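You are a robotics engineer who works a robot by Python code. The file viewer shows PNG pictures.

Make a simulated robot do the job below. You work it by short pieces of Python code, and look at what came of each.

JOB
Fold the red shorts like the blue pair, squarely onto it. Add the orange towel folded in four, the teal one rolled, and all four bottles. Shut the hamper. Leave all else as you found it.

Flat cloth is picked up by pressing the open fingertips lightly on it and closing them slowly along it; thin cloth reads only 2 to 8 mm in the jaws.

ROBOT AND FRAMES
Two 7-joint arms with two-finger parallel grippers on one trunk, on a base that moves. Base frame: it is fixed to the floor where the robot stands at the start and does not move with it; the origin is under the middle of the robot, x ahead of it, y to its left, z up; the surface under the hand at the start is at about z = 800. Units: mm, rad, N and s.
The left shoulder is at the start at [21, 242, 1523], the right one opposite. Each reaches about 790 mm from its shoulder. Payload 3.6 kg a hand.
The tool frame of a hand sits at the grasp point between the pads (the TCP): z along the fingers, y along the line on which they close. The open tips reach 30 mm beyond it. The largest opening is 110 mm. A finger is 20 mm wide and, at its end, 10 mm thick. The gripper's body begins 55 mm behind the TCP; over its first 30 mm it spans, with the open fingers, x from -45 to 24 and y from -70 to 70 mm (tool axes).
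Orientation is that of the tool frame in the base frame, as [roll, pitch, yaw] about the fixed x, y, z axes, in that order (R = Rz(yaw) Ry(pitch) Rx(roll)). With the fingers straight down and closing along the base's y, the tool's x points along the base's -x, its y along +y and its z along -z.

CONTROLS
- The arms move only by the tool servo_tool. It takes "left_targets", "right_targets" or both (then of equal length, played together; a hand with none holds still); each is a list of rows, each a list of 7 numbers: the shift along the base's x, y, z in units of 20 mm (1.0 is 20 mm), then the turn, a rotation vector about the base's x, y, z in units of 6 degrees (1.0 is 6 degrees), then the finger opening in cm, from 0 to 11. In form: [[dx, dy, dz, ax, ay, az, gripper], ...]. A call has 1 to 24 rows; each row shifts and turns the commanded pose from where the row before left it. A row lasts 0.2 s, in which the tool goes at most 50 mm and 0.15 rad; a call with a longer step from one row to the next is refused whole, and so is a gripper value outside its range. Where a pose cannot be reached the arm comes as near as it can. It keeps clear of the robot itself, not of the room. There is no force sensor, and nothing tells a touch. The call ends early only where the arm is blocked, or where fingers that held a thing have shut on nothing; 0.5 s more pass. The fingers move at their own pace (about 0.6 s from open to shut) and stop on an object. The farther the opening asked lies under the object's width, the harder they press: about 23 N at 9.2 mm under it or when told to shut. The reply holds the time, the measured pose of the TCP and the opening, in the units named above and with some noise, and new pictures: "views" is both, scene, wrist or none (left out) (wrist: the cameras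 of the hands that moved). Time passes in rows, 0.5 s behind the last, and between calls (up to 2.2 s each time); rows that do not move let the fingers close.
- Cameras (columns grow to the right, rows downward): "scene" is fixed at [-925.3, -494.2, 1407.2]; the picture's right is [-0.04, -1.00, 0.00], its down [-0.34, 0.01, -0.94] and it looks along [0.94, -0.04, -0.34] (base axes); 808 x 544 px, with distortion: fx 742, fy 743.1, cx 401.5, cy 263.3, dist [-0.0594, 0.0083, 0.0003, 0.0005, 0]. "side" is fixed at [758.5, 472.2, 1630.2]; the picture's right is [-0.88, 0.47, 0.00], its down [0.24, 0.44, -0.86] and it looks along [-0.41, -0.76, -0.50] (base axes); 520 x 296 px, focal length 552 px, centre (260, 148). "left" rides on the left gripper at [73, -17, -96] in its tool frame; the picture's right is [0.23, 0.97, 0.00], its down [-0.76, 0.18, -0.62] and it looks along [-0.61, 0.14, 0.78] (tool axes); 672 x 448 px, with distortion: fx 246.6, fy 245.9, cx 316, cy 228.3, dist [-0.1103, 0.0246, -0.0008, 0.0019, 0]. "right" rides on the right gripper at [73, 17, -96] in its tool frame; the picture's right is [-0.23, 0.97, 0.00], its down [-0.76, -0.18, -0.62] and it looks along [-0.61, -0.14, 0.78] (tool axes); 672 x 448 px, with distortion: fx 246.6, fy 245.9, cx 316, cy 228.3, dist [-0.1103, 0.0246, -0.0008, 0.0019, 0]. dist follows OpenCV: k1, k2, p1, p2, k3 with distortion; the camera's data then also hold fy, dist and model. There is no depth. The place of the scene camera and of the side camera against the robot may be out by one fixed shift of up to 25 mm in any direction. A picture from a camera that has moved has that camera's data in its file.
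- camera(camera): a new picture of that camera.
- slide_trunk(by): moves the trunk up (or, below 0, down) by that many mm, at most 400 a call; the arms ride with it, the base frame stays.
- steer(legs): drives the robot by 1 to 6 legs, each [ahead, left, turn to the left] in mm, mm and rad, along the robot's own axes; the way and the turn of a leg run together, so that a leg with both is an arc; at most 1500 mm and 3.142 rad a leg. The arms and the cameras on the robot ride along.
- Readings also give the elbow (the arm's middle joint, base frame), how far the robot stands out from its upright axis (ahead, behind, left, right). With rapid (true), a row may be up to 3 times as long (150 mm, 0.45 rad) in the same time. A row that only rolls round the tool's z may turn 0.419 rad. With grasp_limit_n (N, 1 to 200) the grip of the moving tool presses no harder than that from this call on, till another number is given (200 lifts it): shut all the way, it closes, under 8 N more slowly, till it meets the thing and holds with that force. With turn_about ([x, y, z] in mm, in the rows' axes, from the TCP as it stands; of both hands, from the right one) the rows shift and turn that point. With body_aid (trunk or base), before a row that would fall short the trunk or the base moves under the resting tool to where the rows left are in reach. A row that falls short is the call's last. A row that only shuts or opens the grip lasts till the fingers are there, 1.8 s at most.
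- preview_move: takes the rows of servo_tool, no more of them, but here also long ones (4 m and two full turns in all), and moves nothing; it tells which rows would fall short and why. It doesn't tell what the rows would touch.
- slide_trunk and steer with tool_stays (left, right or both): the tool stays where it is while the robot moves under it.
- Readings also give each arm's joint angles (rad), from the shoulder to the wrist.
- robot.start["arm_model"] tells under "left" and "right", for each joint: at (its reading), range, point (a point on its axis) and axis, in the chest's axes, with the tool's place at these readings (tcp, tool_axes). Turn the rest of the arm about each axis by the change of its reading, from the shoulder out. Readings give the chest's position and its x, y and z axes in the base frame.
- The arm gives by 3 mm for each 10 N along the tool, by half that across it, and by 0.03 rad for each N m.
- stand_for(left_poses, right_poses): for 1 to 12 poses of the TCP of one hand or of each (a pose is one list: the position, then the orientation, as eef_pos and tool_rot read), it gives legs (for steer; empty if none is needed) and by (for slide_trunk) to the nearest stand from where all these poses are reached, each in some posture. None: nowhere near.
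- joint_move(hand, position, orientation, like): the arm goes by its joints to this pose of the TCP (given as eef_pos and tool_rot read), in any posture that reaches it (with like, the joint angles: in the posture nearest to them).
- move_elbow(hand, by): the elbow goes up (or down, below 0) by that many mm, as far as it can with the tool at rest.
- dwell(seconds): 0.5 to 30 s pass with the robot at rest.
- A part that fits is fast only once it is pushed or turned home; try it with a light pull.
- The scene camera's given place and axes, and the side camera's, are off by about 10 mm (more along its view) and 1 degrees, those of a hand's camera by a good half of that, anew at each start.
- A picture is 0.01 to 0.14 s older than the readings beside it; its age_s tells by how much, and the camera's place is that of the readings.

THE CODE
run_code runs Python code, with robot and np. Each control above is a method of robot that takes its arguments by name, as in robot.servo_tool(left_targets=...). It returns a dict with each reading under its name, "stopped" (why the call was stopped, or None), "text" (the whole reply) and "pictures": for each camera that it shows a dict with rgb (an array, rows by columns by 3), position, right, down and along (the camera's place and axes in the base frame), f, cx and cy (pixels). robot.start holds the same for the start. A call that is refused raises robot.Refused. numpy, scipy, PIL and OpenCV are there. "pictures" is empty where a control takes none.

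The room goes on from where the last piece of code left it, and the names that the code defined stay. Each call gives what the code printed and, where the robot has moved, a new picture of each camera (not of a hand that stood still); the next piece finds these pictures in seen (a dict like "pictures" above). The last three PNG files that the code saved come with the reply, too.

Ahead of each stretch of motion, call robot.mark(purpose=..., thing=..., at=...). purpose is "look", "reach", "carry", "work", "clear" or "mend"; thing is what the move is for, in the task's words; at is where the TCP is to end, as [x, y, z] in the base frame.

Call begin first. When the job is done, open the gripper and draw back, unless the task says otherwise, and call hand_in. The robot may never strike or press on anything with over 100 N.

Request:
begin()

```text
The code runs in /workdir/runs/start0.
time: 0.0
left_eef_pos: [283.6, -19.1, 1069.7]
left_tool_rot: [-3.136, -0.002, 3.141]
left_grip_width: 110.0
left_joint angles: [0.182, -0.068, -0.845, 1.635, 0.911, -2.262, 1.681]
left_elbow: [95.2, 198.8, 1222.1]
right_eef_pos: [337.3, -455.9, 1066.7]
right_tool_rot: [3.14, -0.007, -3.14]
right_grip_width: 110.0
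right_joint angles: [0.223, 1.093, -0.656, 1.569, 1.487, -1.435, 0.71]
right_elbow: [79.0, -511.0, 1373.0]
trunk travel left (down, up): [-636.0, 127.0]
robot x, y, heading: [1.5, -1.3, -0.0]
stands out: [400.0, 270.0, 300.0, 580.0]
chest position: [1.6, -0.4, 1523.0]
chest axes: [[1.0, 0.0, -0.004], [0.0, 1.0, 0.0002], [0.004, -0.0002, 1.0]]
at 0 s; pictures: scene, right, left, side
```

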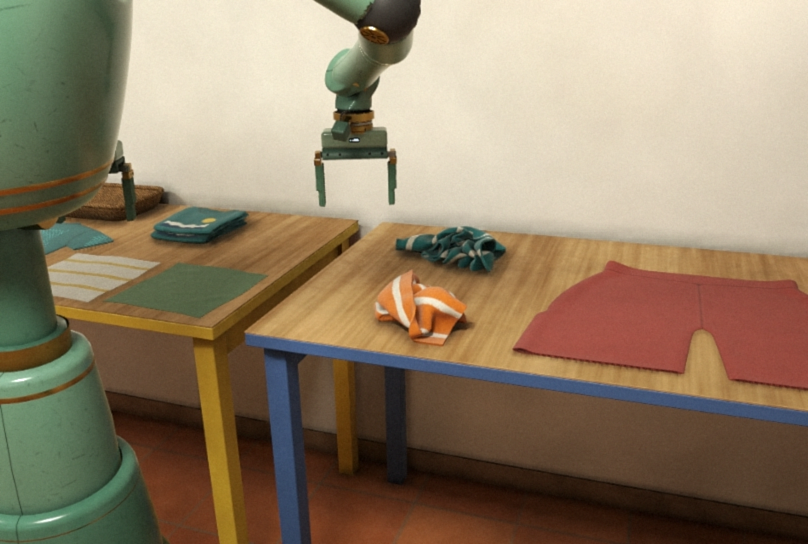

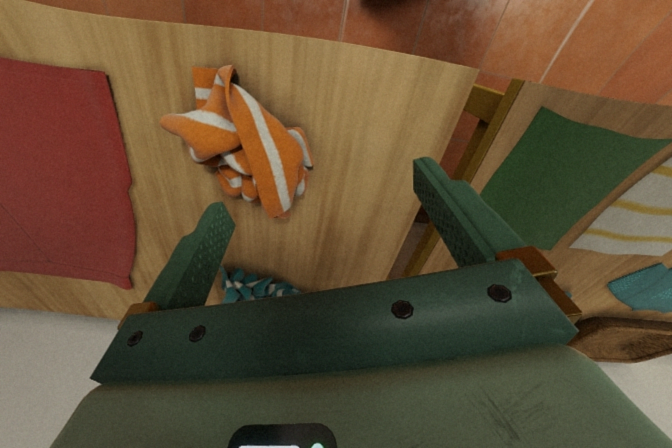

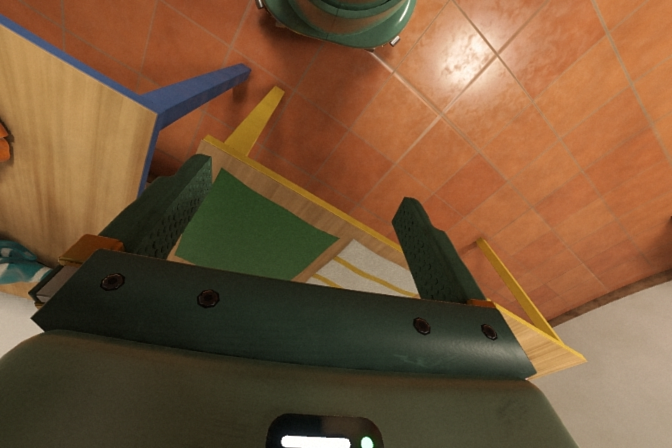

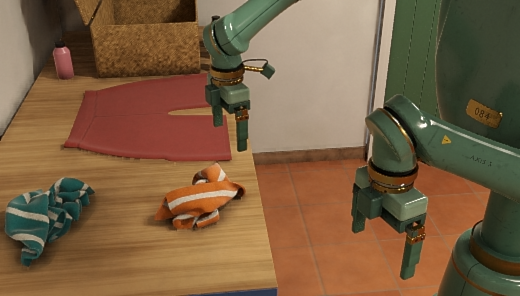

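```python
from PIL import Image
import cv2, json
st=robot.start
print(st.keys())
for k,v in st.items():
    if k not in ('pictures',): print(k, v)
for k,p in st['pictures'].items():
    print(k,{a:b for a,b in p.items() if a!='rgb'})
    im=Image.fromarray(p['rgb']); im.save(f's0_{k}_raw.png')
Image.fromarray(st['pictures']['side']['rgb']).resize((1560,888),Image.LANCZOS).save('a.png')
Image.fromarray(st['pictures']['scene']['rgb']).resize((1616,1088),Image.LANCZOS).save('b.png')
Image.fromarray(st['pictures']['right']['rgb']).resize((1344,896),Image.LANCZOS).save('c.png')
```

```text
dict_keys(['stopped', 'text', 'time', 'left_eef_pos', 'left_tool_rot', 'left_grip_width', 'left_joint angles', 'left_elbow', 'right_eef_pos', 'right_tool_rot', 'right_grip_width', 'right_joint angles', 'right_elbow', 'trunk travel left (down, up)', 'robot x, y, heading', 'stands out', 'chest position', 'chest axes', 'pictures', 'arm_model'])
stopped None
text time: 0.0
left_eef_pos: [283.6, -19.1, 1069.7]
left_tool_rot: [-3.136, -0.002, 3.141]
left_grip_width: 110.0
left_joint angles: [0.182, -0.068, -0.845, 1.635, 0.911, -2.262, 1.681]
left_elbow: [95.2, 198.8, 1222.1]
right_eef_pos: [337.3, -455.9, 1066.7]
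right_tool_rot: [3.14, -0.007, -3.14]
right_grip_width: 110.0
right_joint angles: [0.223, 1.093, -0.656, 1.569, 1.487, -1.435, 0.71]
right_elbow: [79.0, -511.0, 1373.0]
trunk travel left (down, up): [-636.0, 127.0]
robot x, y, heading: [1.5, -1.3, -0.0]
stands out: [400.0, 270.0, 300.0, 580.0]
chest position: [1.6, -0.4, 1523.0]
chest axes: [[1.0, 0.0, -0.004], [0.0, 1.0, 0.0002], [0.004, -0.0002, 1.0]]
time 0.0
left_eef_pos [283.6, -19.1, 1069.7]
left_tool_rot [-3.136, -0.002, 3.141]
left_grip_width 110.0
left_joint angles [0.182, -0.068, -0.845, 1.635, 0.911, -2.262, 1.681]
left_elbow [95.2, 198.8, 1222.1]
right_eef_pos [337.3, -455.9, 1066.7]
right_tool_rot [3.14, -0.007, -3.14]
right_grip_width 110.0
right_joint angles [0.223, 1.093, -0.656, 1.569, 1.487, -1.435, 0.71]
right_elbow [79.0, -511.0, 1373.0]
trunk travel left (down, up) [-636.0, 127.0]
robot x, y, heading [1.5, -1.3, -0.0]
stands out [400.0, 270.0, 300.0, 580.0]
chest position [1.6, -0.4, 1523.0]
chest axes [[1.0, 0.0, -0.004], [0.0, 1.0, 0.0002], [0.004, -0.0002, 1.0]]
arm_model {'left': {'at': [0.18221, -0.06859, -0.84439, 1.63502, 0.91176, -2.26212, 1.68075], 'range': [[-1.15192, 2.96706], [-0.40143, 2.56563], [-2.56563, 2.56563], [0.03491, 2.51327], [-2.86234, 2.86234], [-2.86234, 2.86234], [-3.00197, 3.00197]], 'point': [[19.6, 174.0, 0.2], [19.6, 242.1, 0.2], [36.6, 235.6, -91.6], [94.9, 198.9, -300.9], [159.5, 127.3, -307.6], [283.1, -17.6, -261.9], [283.2, -17.9, -316.9]], 'axis': [[0.0, -1.0, 0.0002], [0.9834, 0.0, 0.1814], [-0.181, 0.0687, 0.9811], [-0.7434, -0.6627, -0.0907], [-0.631, 0.7398, -0.2336], [-0.8617, 0.0984, 0.4978], [-0.0021, 0.0061, 1.0]], 'slides': [False, False, False, False, False, False, False], 'tcp': [283.5, -18.7, -451.9], 'tool_axes': [[-1.0, 0.0003, -0.0021], [0.0003, 1.0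, -0.0061], [0.0021, -0.0061, -1.0]]}, 'right': {'at': [0.2241, 1.0931, -0.65659, 1.5687, 1.4865, -1.43466, 0.71052], 'range': [[-1.15192, 2.96706], [-0.40143, 2.56563], [-2.56563, 2.56563], [0.03491, 2.51327], [-2.86234, 2.86234], [-2.86234, 2.86234], [-3.00197, 3.00197]], 'point': [[19.6, -173.3, 0.3], [19.6, -241.4, 0.3], [29.2, -324.5, -41.6], [77.6, -510.3, -149.8], [162.8, -510.5, -195.4], [337.7, -455.9, -264.6], [337.5, -455.8, -319.6]], 'axis': [[0.0, -1.0, 0.0002], [-0.975, -0.0001, -0.2224], [0.1023, -0.8881, -0.4481], [0.4388, -0.364, 0.8216], [0.893, 0.2787, -0.3534], [0.5652, -0.654, -0.5028], [-0.0023, 0.0021, -1.0]], 'slides': [False, False, False, False, False, False, False], 'tcp': [337.2, -455.5, -454.6], 'tool_axes': [[-1.0, -0.0024, 0.0023], [-0.0024, 1.0, 0.0021], [-0.0023, 0.0021, -1.0]]}}
scene {'position': array([-925.3, -494.2, 1407.2]), 'right': array([-0.0374, -0.9993,  0.    ]), 'down': array([-0.3377,  0.0126, -0.9412]), 'along': array([ 0.9405, -0.0352, -0.338 ]), 'f': 742.0, 'cx': 401.5, 'cy': 263.3, 'fy': 743.1, 'dist': array([-0.0594,  0.0083,  0.0003,  0.0005,  0.    ]), 'model': 'radial', 'age_s': 0.11}
right {'position': array([ 266.2, -439.7, 1163. ]), 'right': array([ 0.2258,  0.9742, -0.0017]), 'down': array([ 0.7668, -0.1767,  0.6171]), 'along': array([ 0.6009, -0.1406, -0.7869]), 'f': 246.6, 'cx': 316.0, 'cy': 228.3, 'fy': 245.9, 'dist': array([-0.1103,  0.0246, -0.0008,  0.0019,  0.    ]), 'model': 'radial', 'age_s': 0.111}
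left {'position': array([ 210.4,  -35.8, 1165.6]), 'right': array([-0.226 ,  0.9741, -0.0071]), 'down': array([0.7639, 0.1817, 0.6191]), 'along': array([ 0.6044,  0.1345, -0.7853]), 'f': 246.6, 'cx': 316.0, 'cy': 228.3, 'fy': 245.9, 'dist': array([-0.1103,  0.0246, -0.0008,  0.0019,  0.    ]), 'model': 'radial', 'age_s': 0.112}
side {'position': array([ 758.5,  472.2, 1630.2]), 'right': array([-0.8824,  0.4706,  0.    ]), 'down': array([ 0.2366,  0.4437, -0.8644]), 'along': array([-0.4067, -0.7627, -0.5028]), 'f': 552.3, 'cx': 260.0, 'cy': 148.0, 'age_s': 0.109}
at 0 s; pictures: a.png, b.png, c.png
```

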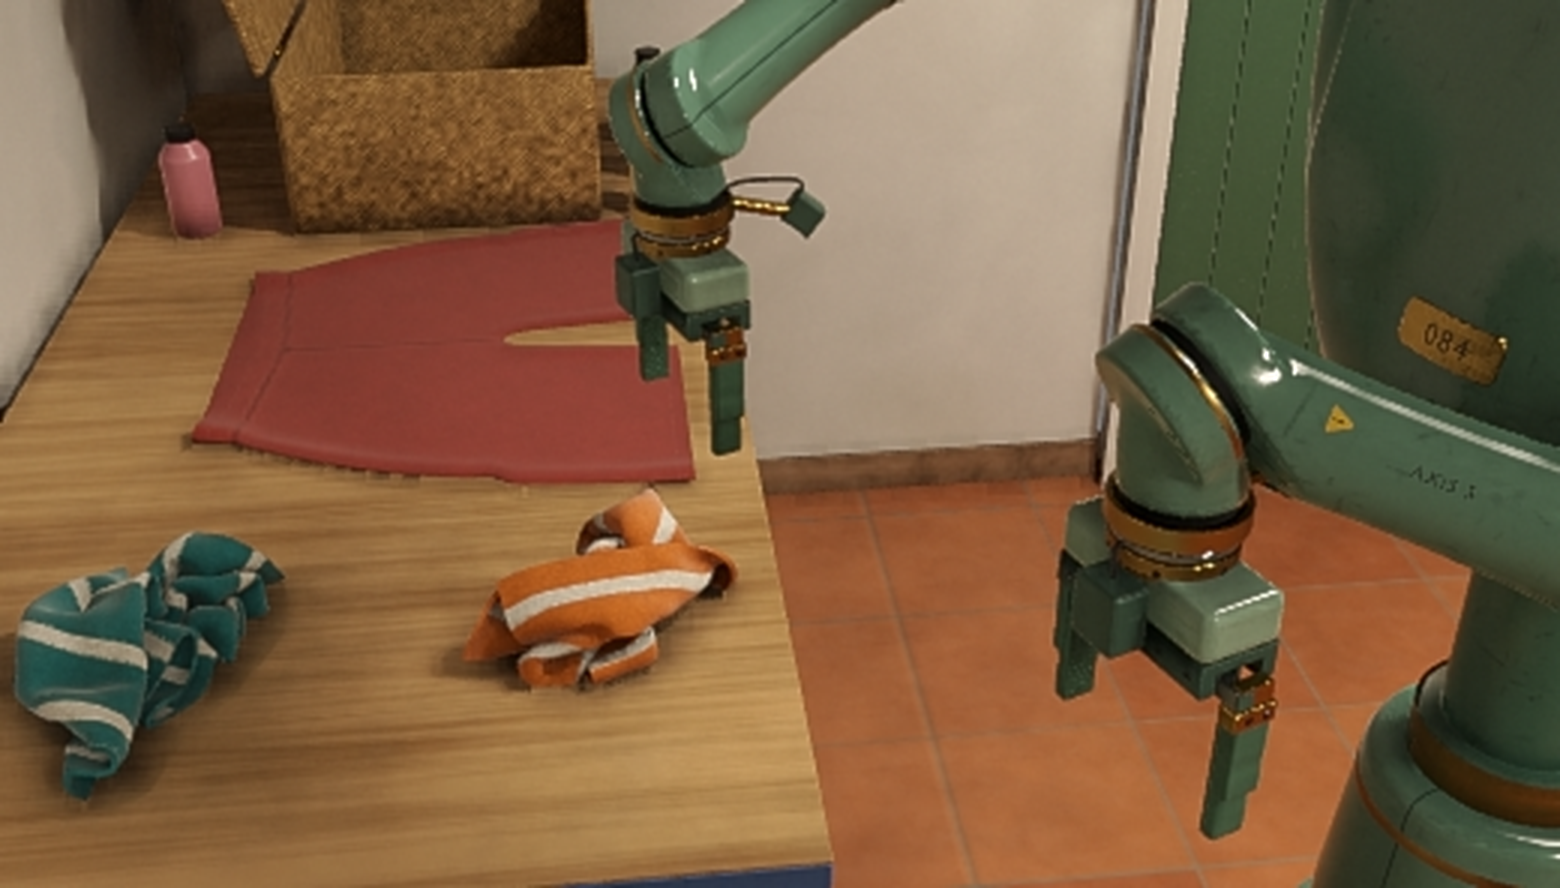

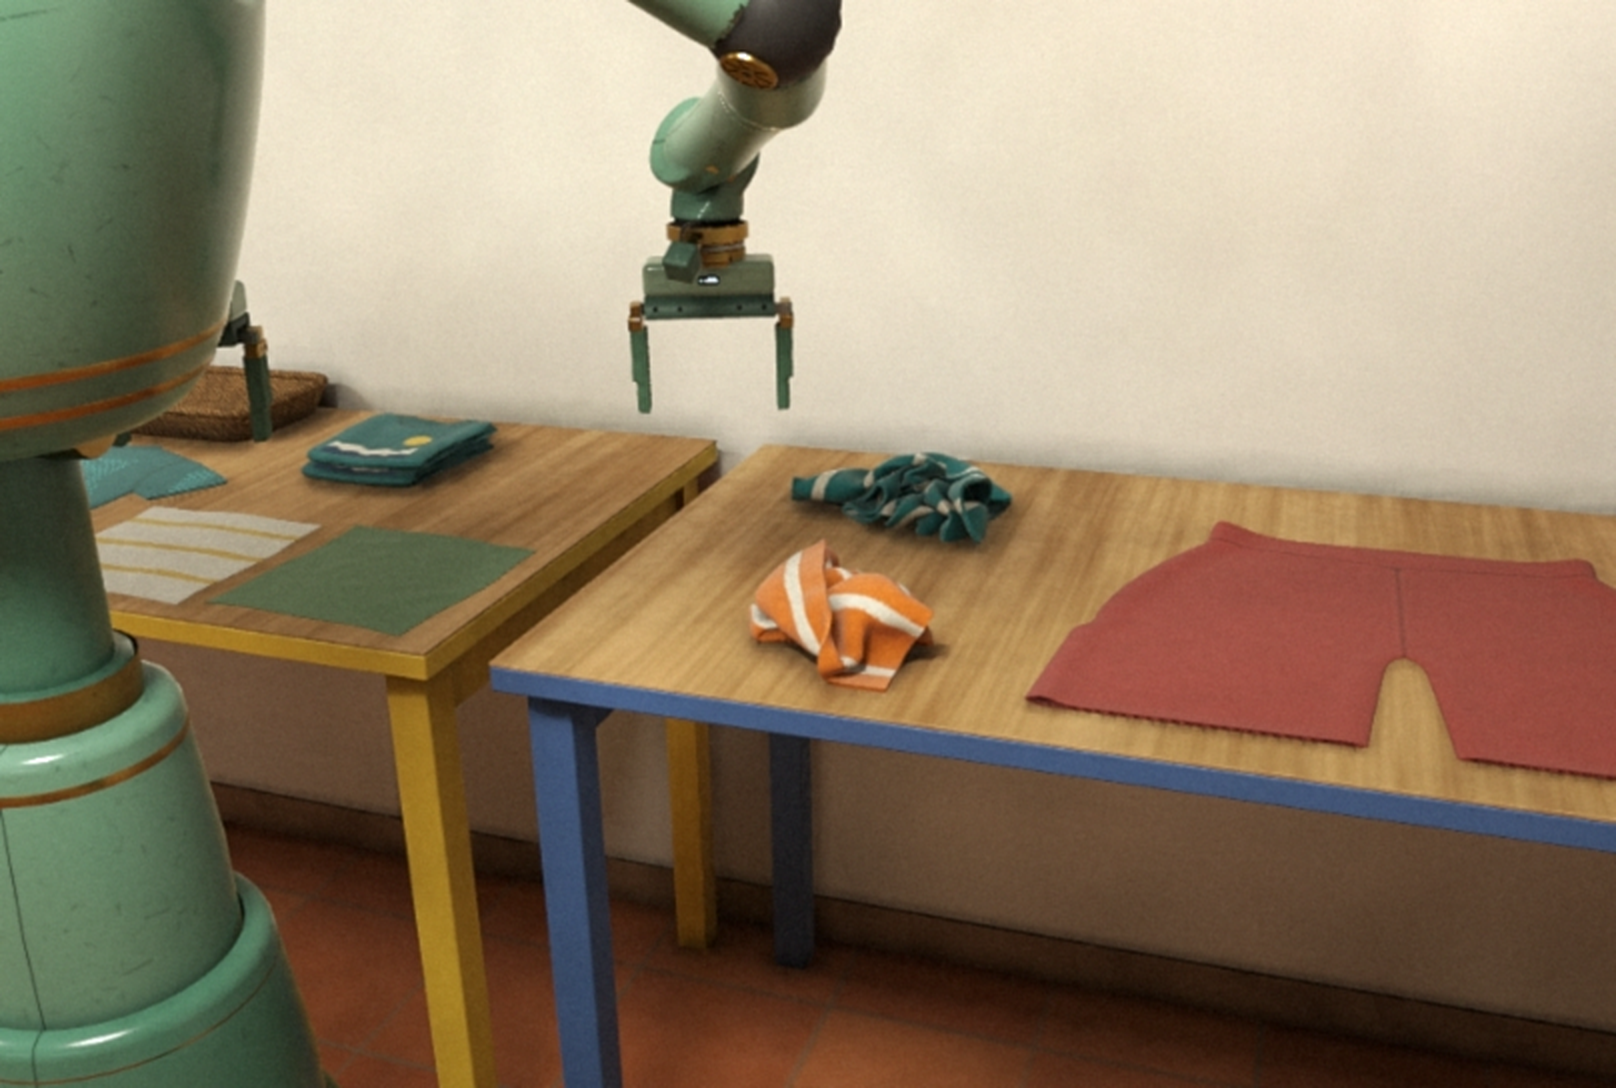

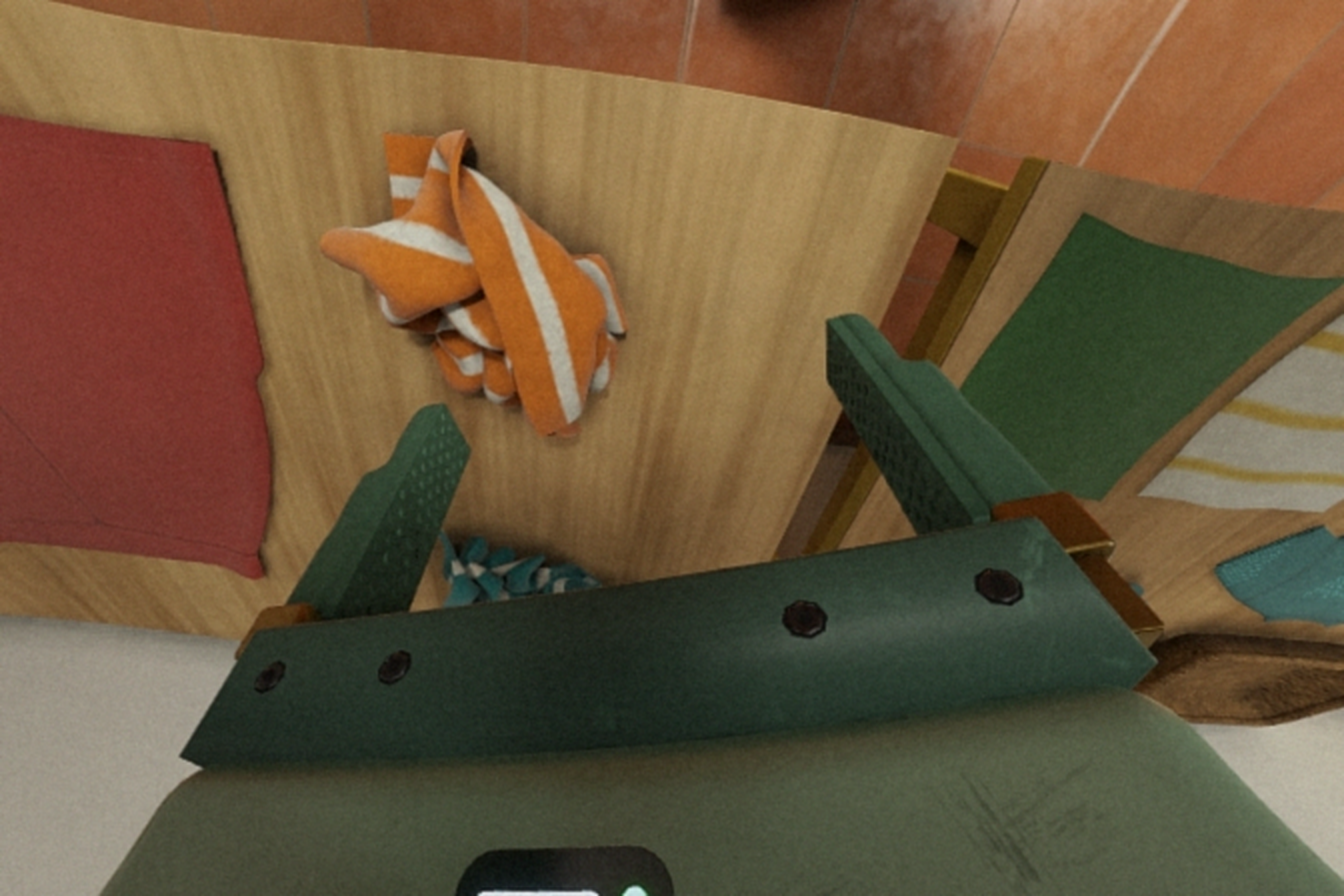

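```python
from scipy.spatial.transform import Rotation as Rot
def K(p): return np.array([[p['f'],0,p['cx']],[0,p.get('fy',p['f']),p['cy']],[0,0,1.]])
def D(p): return np.array(p.get('dist',np.zeros(5)),float)
def Rc(p):
    M=np.array([p['right'],p['down'],p['along']],float)
    U,_,V=np.linalg.svd(M); return U@V
def ray(p,uv):
    uv=np.array(uv,float).reshape(-1,1,2)
    n=cv2.undistortPointsIter(uv,K(p),D(p),None,None,(3,100,1e-9)).reshape(-1,2)
    d=np.c_[n,np.ones(len(n))]@Rc(p)
    return d/np.linalg.norm(d,axis=1)[:,None]
def hit(p,uv,z=800):
    d=ray(p,uv); o=np.array(p['position'],float)
    return o+d*((z-o[2])/d[:,2])[:,None]
def proj(p,P):
    P=np.array(P,float).reshape(-1,3); c=(P-np.array(p['position']))@Rc(p).T
    n=c[:,:2]/c[:,2:]; r2=(n**2).sum(1); k=D(p)
    s=1+k[0]*r2+k[1]*r2**2+k[4]*r2**3
    x=n[:,0]*s+2*k[2]*n[:,0]*n[:,1]+k[3]*(r2+2*n[:,0]**2)
    y=n[:,1]*s+k[2]*(r2+2*n[:,1]**2)+2*k[3]*n[:,0]*n[:,1]
    out=np.c_[x*p['f']+p['cx'],y*p.get('fy',p['f'])+p['cy']]
    out[(c[:,2]<=0)|(r2>9)]=-1e4
    return out
def tri(*pu):
    A=np.zeros((3,3));b=np.zeros(3);L=[]
    for p,uv in pu:
        d=ray(p,uv)[0];o=np.array(p['position'],float);M=np.eye(3)-np.outer(d,d);A+=M;b+=M@o;L.append((M,o))
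    X=np.linalg.solve(A,b)
    return X.round(1),[round(float(np.linalg.norm(M@(X-o))),1) for M,o in L]
np.set_printoptions(precision=2,suppress=True,linewidth=150)
S=st['pictures']
print('scene table', hit(S['scene'],[(245.5,333.5),(383,222),(807,410),(807,258)]))
print('side table',hit(S['side'],[(276,287),(252,153),(190,295),(0,140),(40,70)]))
print('right table',hit(S['right'],[(478,69),(100,17),(388,278),(120,319)]))
print('shorts scene',hit(S['scene'],[(514,349),(611,261),(684,372),(730,378),(701,329),(795,281)]))
print('shorts side',hit(S['side'],[(231,159),(64,146),(226,115),(168,113),(85,91),(208,74)]))
print('shorts right',hit(S['right'],[(106,72),(131,288)]))
print('tri',tri((S['scene'],(514,349)),(S['side'],(231,159)),(S['right'],(106,72))))
print('tri',tri((S['scene'],(611,261)),(S['side'],(64,146)),(S['right'],(131,288))))
print('tri corner',tri((S['scene'],(245.5,333.5)),(S['side'],(276,287)),(S['right'],(478,69)),(S['left'],(160,113))))
print('hamper',hit(S['side'],[(99,77),(200,73),(66,79)]))
print('towels',hit(S['side'],[(200,205),(50,220)],815))
print('yellow', hit(S['scene'],[(213,327),(358,219)]))
```

```text
scene table [[  377.34  -242.86   800.  ]
 [ 1115.89  -517.54   800.  ]
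 [   55.55 -1172.77   800.  ]
 [  766.25 -1577.69   800.  ]]
side table [[  328.92  -262.4    800.  ]
 [  121.5   -772.35   800.  ]
 [  495.78  -325.57   800.  ]
 [  767.34 -1205.21   800.  ]
 [  565.15 -1736.16   800.  ]]
right table [[  331.92  -238.12   800.  ]
 [  167.79  -686.82   800.  ]
 [  719.16  -378.66   800.  ]
 [  749.48 -1156.98   800.  ]]
shorts scene [[  292.37  -746.39   800.  ]
 [  762.06 -1071.67   800.  ]
 [  190.46 -1025.55   800.  ]
 [  165.16 -1096.52   800.  ]
 [  362.91 -1129.23   800.  ]
 [  610.52 -1459.47   800.  ]]
shorts side [[  190.67  -770.74   800.  ]
 [  601.57 -1075.09   800.  ]
 [   84.01 -1033.33   800.  ]
 [  249.41 -1138.39   800.  ]
 [  454.27 -1449.87   800.  ]
 [   -3.81 -1386.5    800.  ]]
shorts right [[  218.07  -721.07   800.  ]
 [  626.32 -1006.54   800.  ]]
tri (array([ 217.7, -718.9,  830.2]), [13.9, 5.5, 17.0])
tri (array([  613.1, -1006.2,   833.3]), [24.9, 5.7, 28.0])
tri corner (array([ 334. , -245.7,  814.3]), [7.3, 4.3, 4.6, 9.3])
hamper [[  377.14 -1555.94   800.  ]
 [   19.7  -1410.46   800.  ]
 [  492.82 -1595.6    800.  ]]
towels [[ 364.06 -585.35  815.  ]
 [ 705.01 -698.32  815.  ]]
yellow [[ 409.39 -174.03  800.  ]
 [1149.17 -445.37  800.  ]]
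at 0 s; pictures: none, as the robot has not moved
```

```python
def Rt(rpy): return Rot.from_euler('xyz',rpy).as_matrix()
def tips(r,h):
    P=np.array(r[h+'_eef_pos']);R=Rt(r[h+'_tool_rot']);w=r[h+'_grip_width']/2+5
    return np.array([P+R@np.array([0,s*w,30]) for s in(-1,1)])
for c in('scene','side'):
    for h in('left','right'):
        print(c,h,proj(S[c],tips(st,h)))
for h in('left','right'): print(h,proj(S[h],tips(st,h)))
def crop(p,box,s,name,marks=(),grid=0):
    im=p['rgb'] if isinstance(p,dict) else p
    x0,y0,x1,y1=box
    o=cv2.resize(im[y0:y1,x0:x1],None,fx=s,fy=s,interpolation=cv2.INTER_CUBIC).copy()
    if grid:
        for x in range((x0//grid+1)*grid,x1,grid):
            X=int((x-x0+.5)*s);cv2.line(o,(X,0),(X,10),(255,255,0),1);cv2.putText(o,str(x),(X-12,22),0,.4,(255,255,0),1)
        for y in range((y0//grid+1)*grid,y1,grid):
            Y=int((y-y0+.5)*s);cv2.line(o,(0,Y),(10,Y),(255,255,0),1);cv2.putText(o,str(y),(12,Y+4),0,.4,(255,255,0),1)
    for m in marks:
        cv2.circle(o,(int((m[0]-x0+.5)*s),int((m[1]-y0+.5)*s)),3,(255,0,255),-1)
    Image.fromarray(o).save(name)
crop(S['scene'],(90,110,430,360),4,'a.png',np.r_[proj(S['scene'],tips(st,'left')),proj(S['scene'],tips(st,'right'))],20)
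crop(S['side'],(180,60,460,296),4,'b.png',np.r_[proj(S['side'],tips(st,'left')),proj(S['side'],tips(st,'right'))],20)
crop(S['side'],(0,0,280,170),5,'c.png',[],20)
```

```text
scene left [[130.1  229.37]
 [ 59.89 230.69]]
scene right [[387.05 219.26]
 [319.12 219.94]]
side left [[356.82 240.84]
 [405.62 287.47]]
side right [[217.94 136.73]
 [242.17 161.69]]
left [[214.32 176.1 ]
 [409.25 215.11]]
right [[224.16 212.28]
 [420.7  172.77]]
at 0 s; pictures: a.png, b.png, c.png
```

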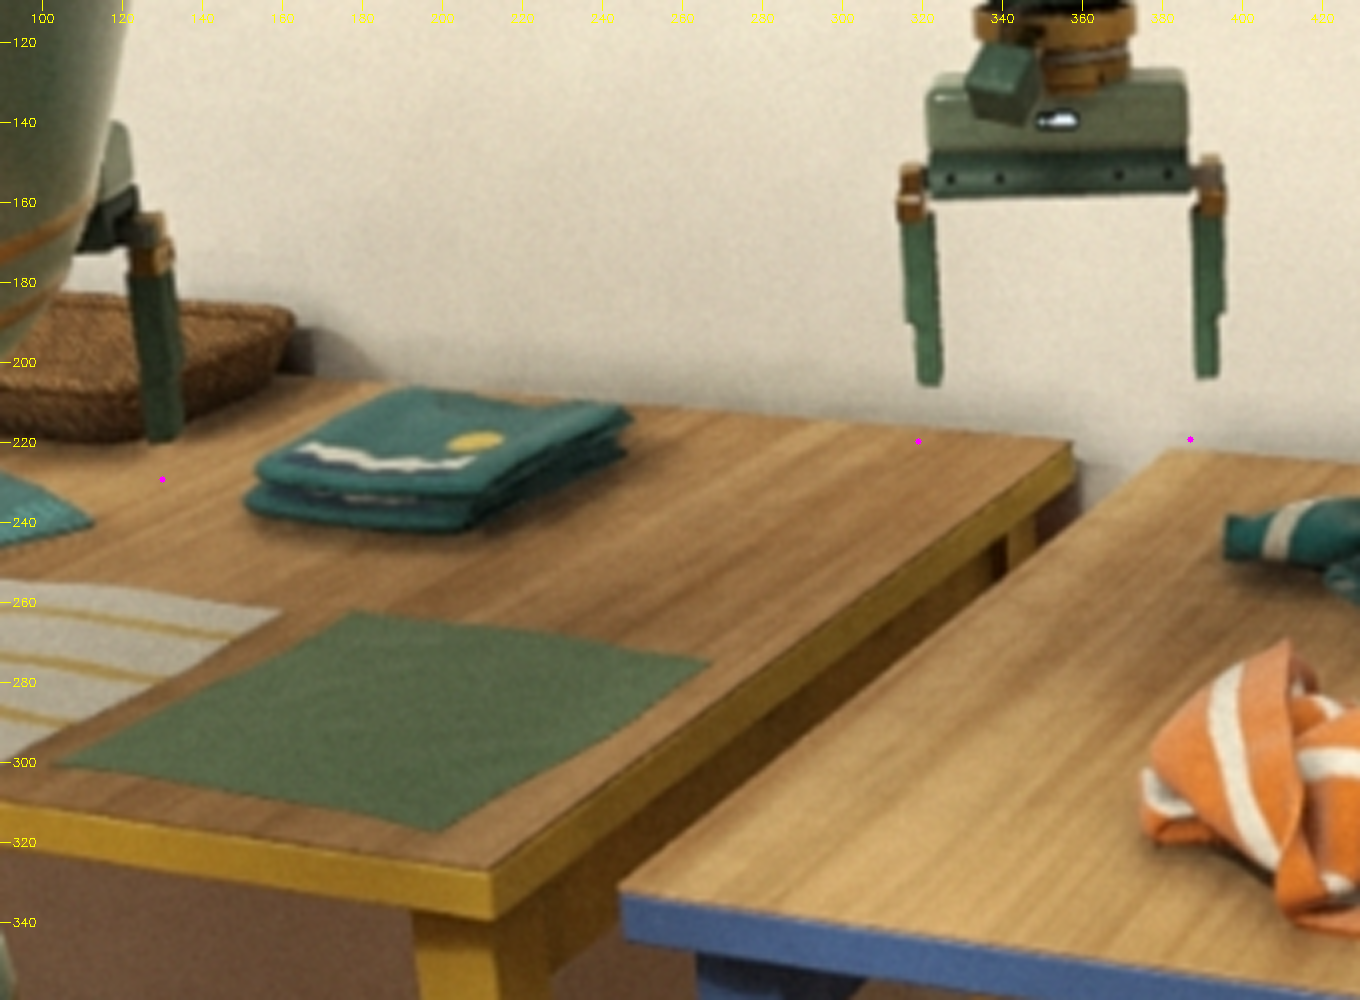

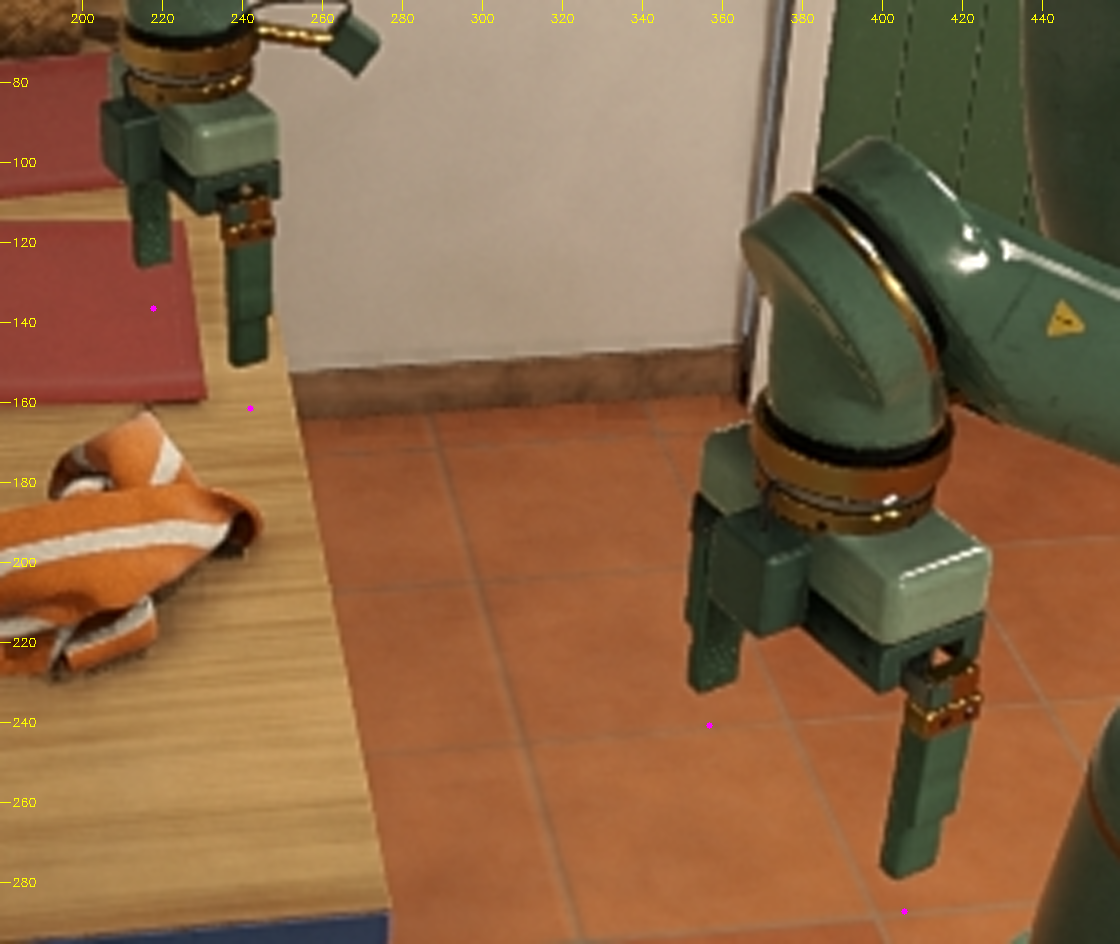

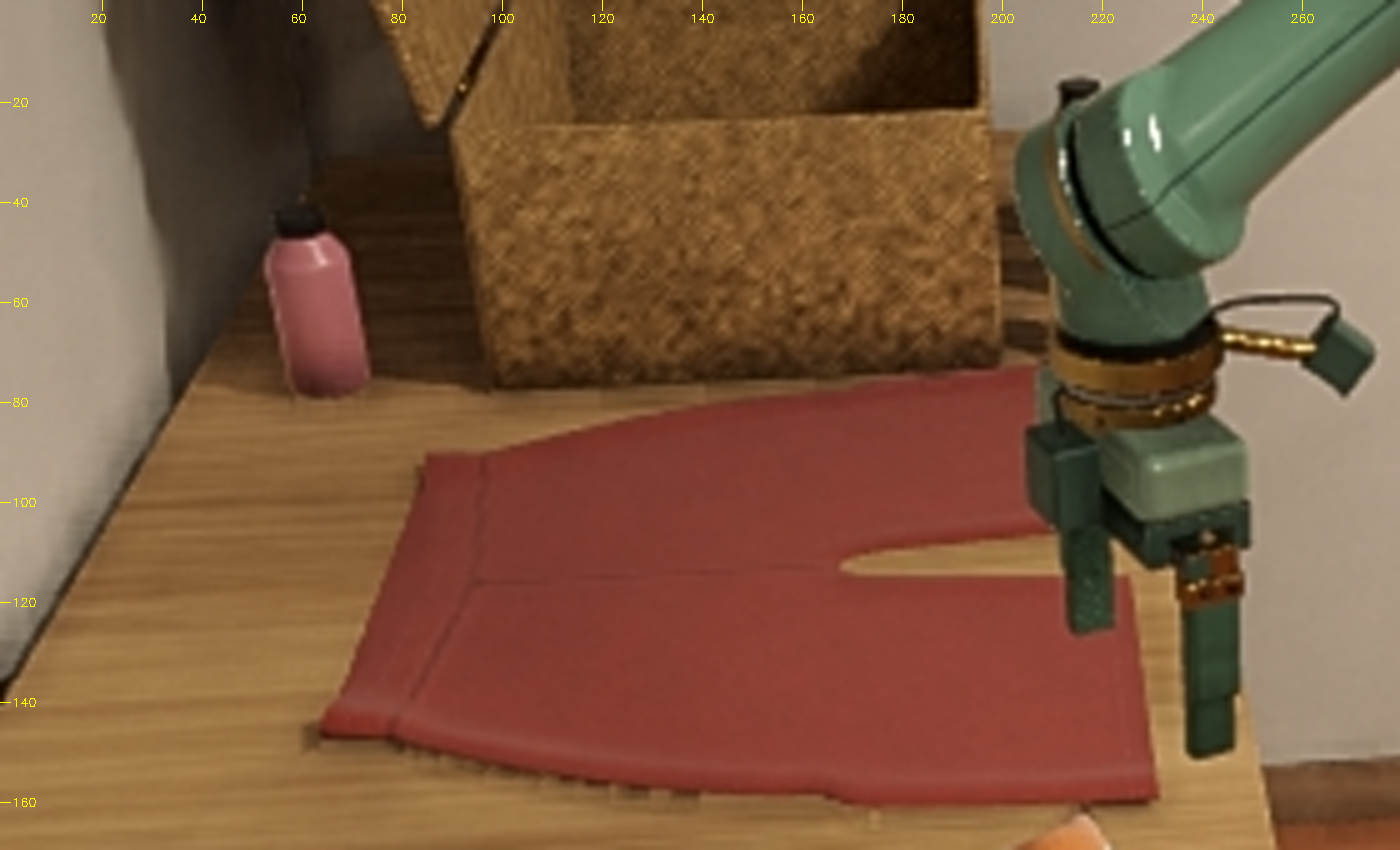

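```python
crop(S['right'],(0,0,672,330),2,'a.png',proj(S['right'],tips(st,'right')),40)
crop(S['left'],(0,0,672,400),2,'b.png',proj(S['left'],tips(st,'left')),40)
crop(S['scene'],(360,200,808,430),3,'c.png',[],20)
```

```text
at 0 s; pictures: a.png, b.png, c.png
```

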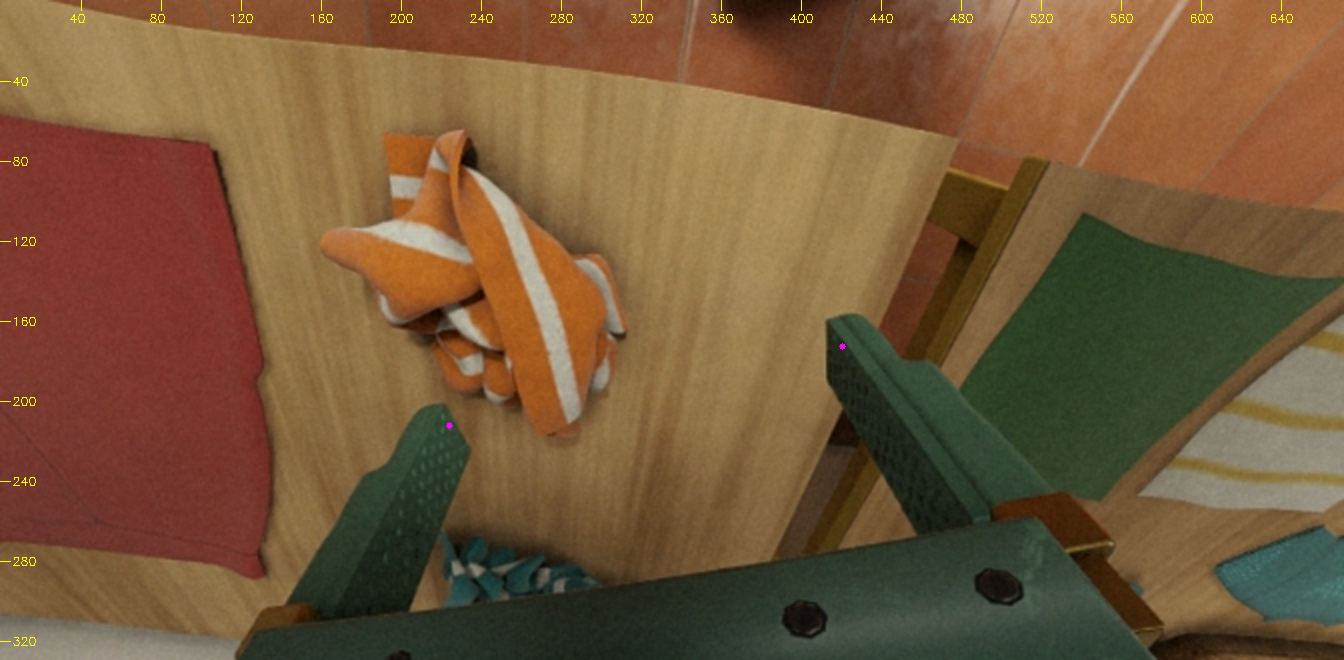

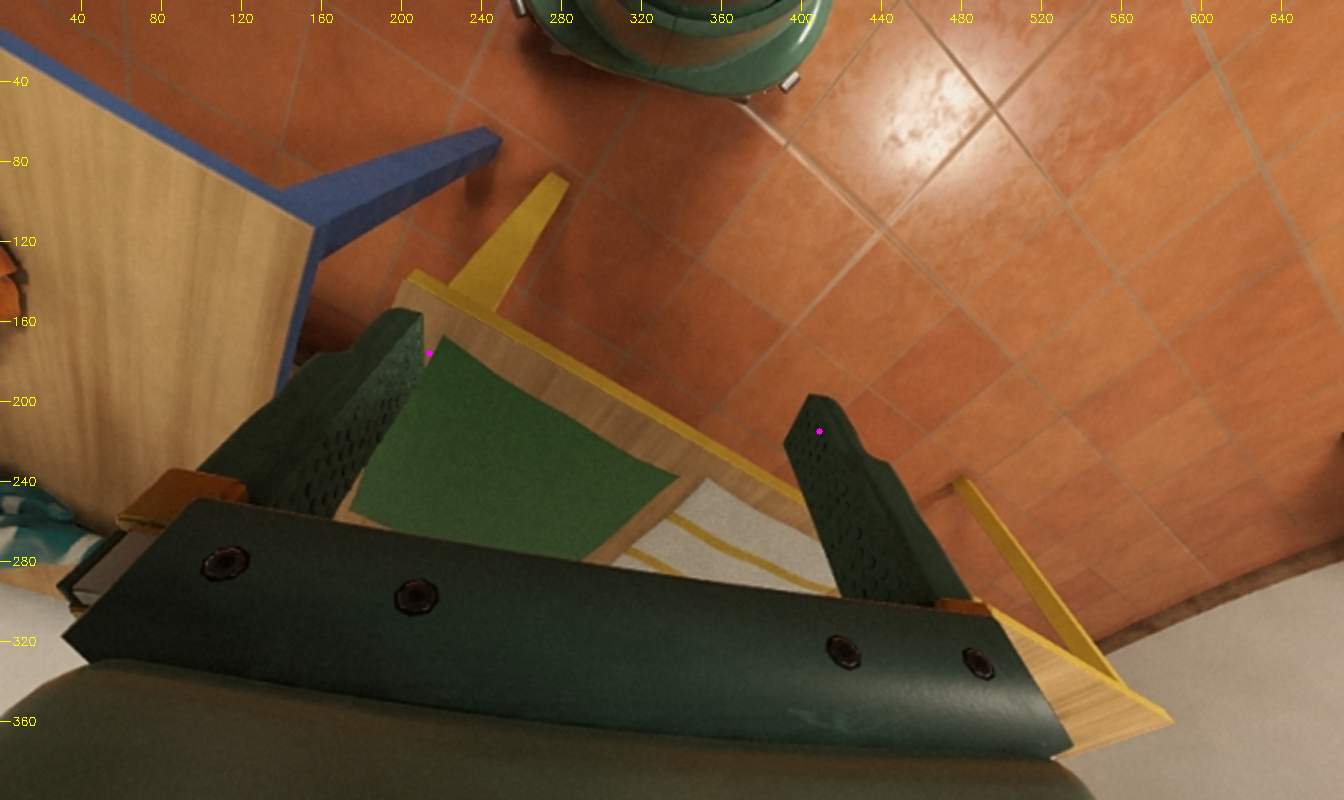

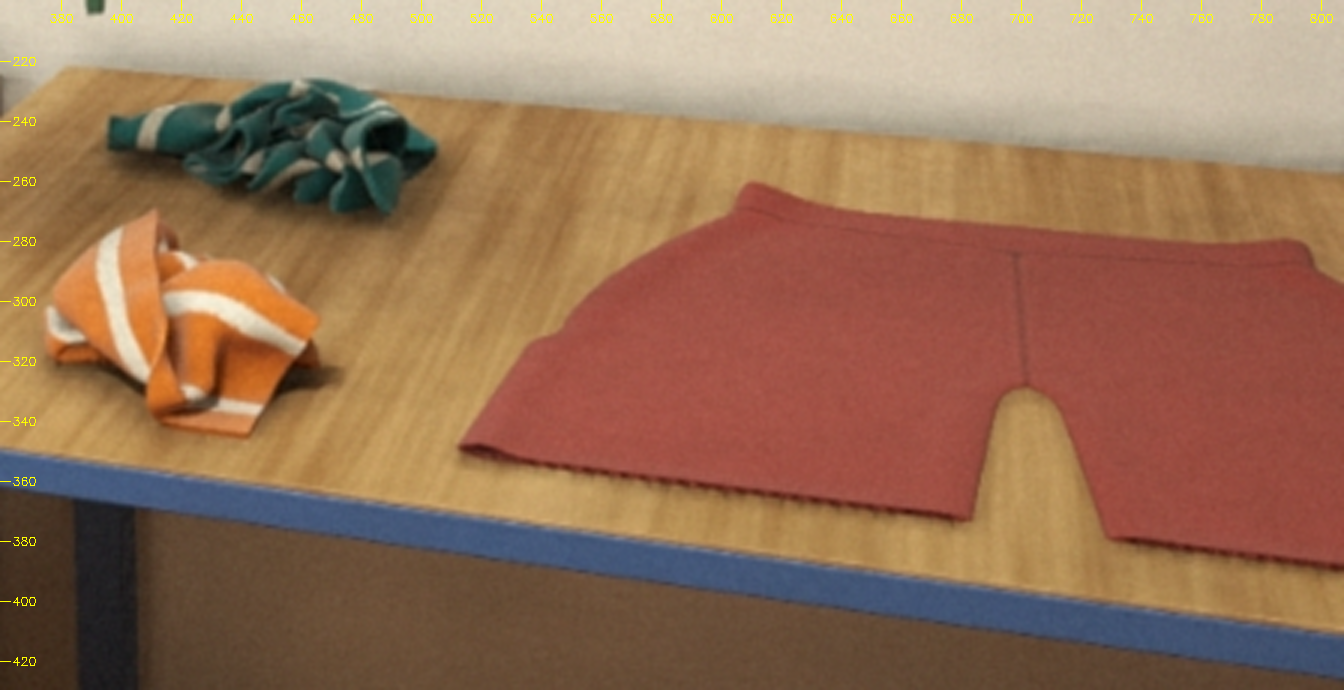

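```python
from scipy.optimize import least_squares
def adj(p,x):
    q=dict(p); M=Rc(p); dR=Rot.from_rotvec(x[3:6]).as_matrix()
    q['position']=np.array(p['position'])+M.T@x[:3]
    M2=dR@M; q['right'],q['down'],q['along']=M2
    return q
def toolpt(r,h,v): return np.array(r[h+'_eef_pos'])+Rt(r[h+'_tool_rot'])@np.array(v,float)
known=[('scene',tips(st,'right')[0],(391.3,203.5)),('scene',tips(st,'right')[1],(322,205.3)),('scene',tips(st,'left')[0],(130,219)),
('side',tips(st,'right')[0],(217.5,124.5)),('side',tips(st,'right')[1],(241.5,149)),('side',tips(st,'left')[0],(357.5,229.5)),('side',tips(st,'left')[1],(406.5,275.5)),
('right',toolpt(st,'right',[10,-55,30]),(221,202)),('right',toolpt(st,'right',[-10,-55,30]),(234,225)),('right',toolpt(st,'right',[10,55,30]),(413,160)),('right',toolpt(st,'right',[-10,55,30]),(413,190)),
('left',toolpt(st,'left',[10,-55,30]),(211,156)),('left',toolpt(st,'left',[10,55,30]),(404,197)),('left',toolpt(st,'left',[-10,55,30]),(391,221))]
pts=[({'scene':(244.5,331.5),'side':(276.5,287),'right':(478,68.5),'left':(157,113.5)},0,0),
({'scene':(199,317),'right':(541,106),'left':(221,167.5)},1,1),({'scene':(267,274.5),'left':(174,254)},1,1),({'scene':(103,301),'left':(339,238)},1,1),({'scene':(178,262),'right':(550,249)},1,1),
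({'scene':(212.5,327),'right':(524,80),'left':(204,139)},1,0),
({'scene':(512.5,348.5),'side':(231,159),'right':(104.5,71.5)},0,6),({'scene':(610,260.5),'side':(64,145),'right':(131,287)},None,0),
({'scene':(701.5,328),'side':(167.5,113)},0,4),({'scene':(699,284),'side':(94,116),'right':(48,260)},0,4),({'scene':(683.5,372),'side':(225,115)},0,4),({'scene':(442.5,344.5),'right':(192,66)},0,3)]
cams=['scene','side','right','left']
X0=[tri(*[(S[c],uv) for c,uv in o.items()])[0] for o,_,_ in pts]
def res(x):
    C={c:adj(S[c],x[6*i:6*i+6]) for i,c in enumerate(cams)}; zt=x[24:26]; P=x[26:].reshape(-1,3); r=[]
    for i,c in enumerate(cams):
        s=(18,.017) if i<2 else (4,.01)
        r+=list(x[6*i:6*i+3]/s[0])+list(x[6*i+3:6*i+6]/s[1])
    for c,Pk,uv in known: r+=list((proj(C[c],Pk)[0]-uv)/(1.5))
    for (o,k,dz),Pk in zip(pts,P):
        for c,uv in o.items(): r+=list((proj(C[c],Pk)[0]-uv)/1.0)
        if k is not None: r.append((Pk[2]-zt[k]-dz)/2)
    return np.array(r)
sol=least_squares(res,np.r_[np.zeros(24),800,800,np.ravel(X0)],x_scale='jac')
x=sol.x; print(x[:24].reshape(4,6)*[1,1,1,57,57,57],x[24:26],x[26:].reshape(-1,3),np.sqrt((sol.fun**2).mean()))
CAL={c:x[6*i:6*i+6].copy() for i,c in enumerate(cams)}
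def cal(pics): return {c:adj(p,CAL[c]) for c,p in pics.items()}
C0=cal(S)
ZT=x[24]
e=np.r_[hit(C0['scene'],[(244.5,331.5),(360,348.5),(807,411)],ZT),hit(C0['side'],[(276.5,287),(252,153),(247,137)],ZT),hit(C0['right'],[(478,68.5),(100,17),(340,42)],ZT)]
print(e)
c=e[:,:2].mean(0);_,_,V=np.linalg.svd(e[:,:2]-c);print(V,np.degrees(np.arctan2(V[1,1],V[1,0])))
```

```text
[[ 1.85 11.54 21.06  0.74  0.5  -1.13]
 [ 4.36 17.03 14.6   0.36  0.22  0.43]
 [ 1.84 -3.6   2.67  0.79  0.42 -0.59]
 [ 3.28  2.64  4.72 -0.29 -0.49 -0.23]] [798.3  798.49] [[  338.2   -238.66   798.04]
 [  403.82  -141.11   800.7 ]
 [  625.2   -242.86   800.12]
 [  504.32    82.28   799.46]
 [  727.37   -19.21   799.33]
 [  364.66  -171.73   796.84]
 [  218.77  -714.23   804.99]
 [  613.92 -1001.     808.22]
 [  276.48 -1070.29   802.04]
 [  488.92 -1155.44   801.06]
 [  118.69  -973.95   802.53]
 [  248.68  -597.12   802.14]] 0.5380244379646578
[[  338.74  -237.9    798.3 ]
 [  253.81  -453.16   798.3 ]
 [   -3.9  -1113.47   798.3 ]
 [  339.64  -237.64   798.3 ]
 [  145.71  -728.46   798.3 ]
 [  117.05  -817.77   798.3 ]
 [  337.63  -239.16   798.3 ]
 [  169.75  -682.21   798.3 ]
 [  272.45  -410.2    798.3 ]]
[[-0.36 -0.93]
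 [ 0.93 -0.36]] -21.258690480135787
at 0 s; pictures: none, as the robot has not moved
```

```python
TH=np.radians(-21.26); O=np.array([338.5,-238.3,0]); RT=Rot.from_euler('z',TH).as_matrix()
def W(t): return np.array(t,float)@RT.T+O      # table->world
def T(w): return (np.array(w,float)-O)@RT      # world->table
def th(p,uv,z=None): return T(hit(p,uv,ZT if z is None else z))
def top(p,ur,vr,z=None,s=1.0,name=None,marks=(),step=50,ret=False):
    z=ZT if z is None else z
    us=np.arange(ur[1],ur[0],-1/s); vs=np.arange(vr[1],vr[0],-1/s)
    Vv,U=np.meshgrid(vs,us); P=W(np.c_[U.ravel(),Vv.ravel(),np.full(U.size,z)])
    uv=proj(p,P).astype(np.float32).reshape(U.shape+(2,))
    im=cv2.remap(p['rgb'],uv[...,0],uv[...,1],cv2.INTER_CUBIC)
    if ret: return im
    o=im.copy()
    for u in range(int(np.ceil(ur[0]/step))*step,ur[1],step):
        y=int((ur[1]-u)*s); cv2.line(o,(0,y),(o.shape[1],y),(255,255,255),1)
    for v in range(int(np.ceil(vr[0]/step))*step,vr[1],step):
        xx=int((vr[1]-v)*s); cv2.line(o,(xx,0),(xx,o.shape[0]),(255,255,255),1)
    o=cv2.addWeighted(o,.25,im,.75,0)
    ls=step if step*s>=45 else 2*step
    for u in range(int(np.ceil(ur[0]/ls))*ls,ur[1],ls): cv2.putText(o,str(u),(2,int((ur[1]-u)*s)+4),0,.42,(0,255,255),1)
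    for v in range(int(np.ceil(vr[0]/ls))*ls,vr[1],ls): cv2.putText(o,str(v),(int((vr[1]-v)*s)-18,12),0,.42,(0,255,255),1)
    for m in marks: cv2.circle(o,(int((vr[1]-m[1])*s),int((ur[1]-m[0])*s)),3,(255,0,255),-1)
    if name: Image.fromarray(o).save(name)
    return o
top(C0['scene'],(-100,850),(-1500,150),s=.9,name='a.png')
top(C0['side'],(-100,850),(-2200,100),s=.7,name='b.png')
top(C0['right'],(-100,850),(-1100,300),s=1,name='c.png')
print('robot',T([0,0,0]))
print('hamper base',th(C0['side'],[(99,77),(200,72),(66,78)]))
# robot silhouette at distance of its axis
p=C0['scene']
for uv in [(132,5),(125,100),(112,165),(90,200),(50,225),(42,235),(58,320),(72,322),(95,350),(120,440),(138,470),(160,535)]:
    d=ray(p,uv)[0];o=p['position'];t=-(o[:2]@d[:2])/(d[:2]@d[:2]);q=o+t*d;print(uv,'r',np.hypot(*q[:2]).round(),'z',q[2].round())
print('base',T(hit(C0['left'],[(372,50),(398,42),(330,42),(290,27),(258,8)],60)))
```

```text
robot [-401.87   99.34    0.  ]
hamper base [[  503.69 -1123.74   798.3 ]
 [  133.92 -1133.71   798.3 ]
 [  622.16 -1126.51   798.3 ]]
(132, 5) r 206.0 z 1379.0
(125, 100) r 183.0 z 1263.0
(112, 165) r 155.0 z 1180.0
(90, 200) r 121.0 z 1136.0
(50, 225) r 67.0 z 1109.0
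(42, 235) r 55.0 z 1097.0
(58, 320) r 54.0 z 974.0
(72, 322) r 71.0 z 968.0
(95, 350) r 93.0 z 920.0
(120, 440) r 104.0 z 767.0
(138, 470) r 121.0 z 709.0
(160, 535) r 136.0 z 581.0
base [[-304.85  326.86   60.  ]
 [-382.41  388.49   60.  ]
 [-234.59  182.01   60.  ]
 [-191.75   34.07   60.  ]
 [-178.43  -90.7    60.  ]]
at 0 s; pictures: a.png, b.png, c.png
```

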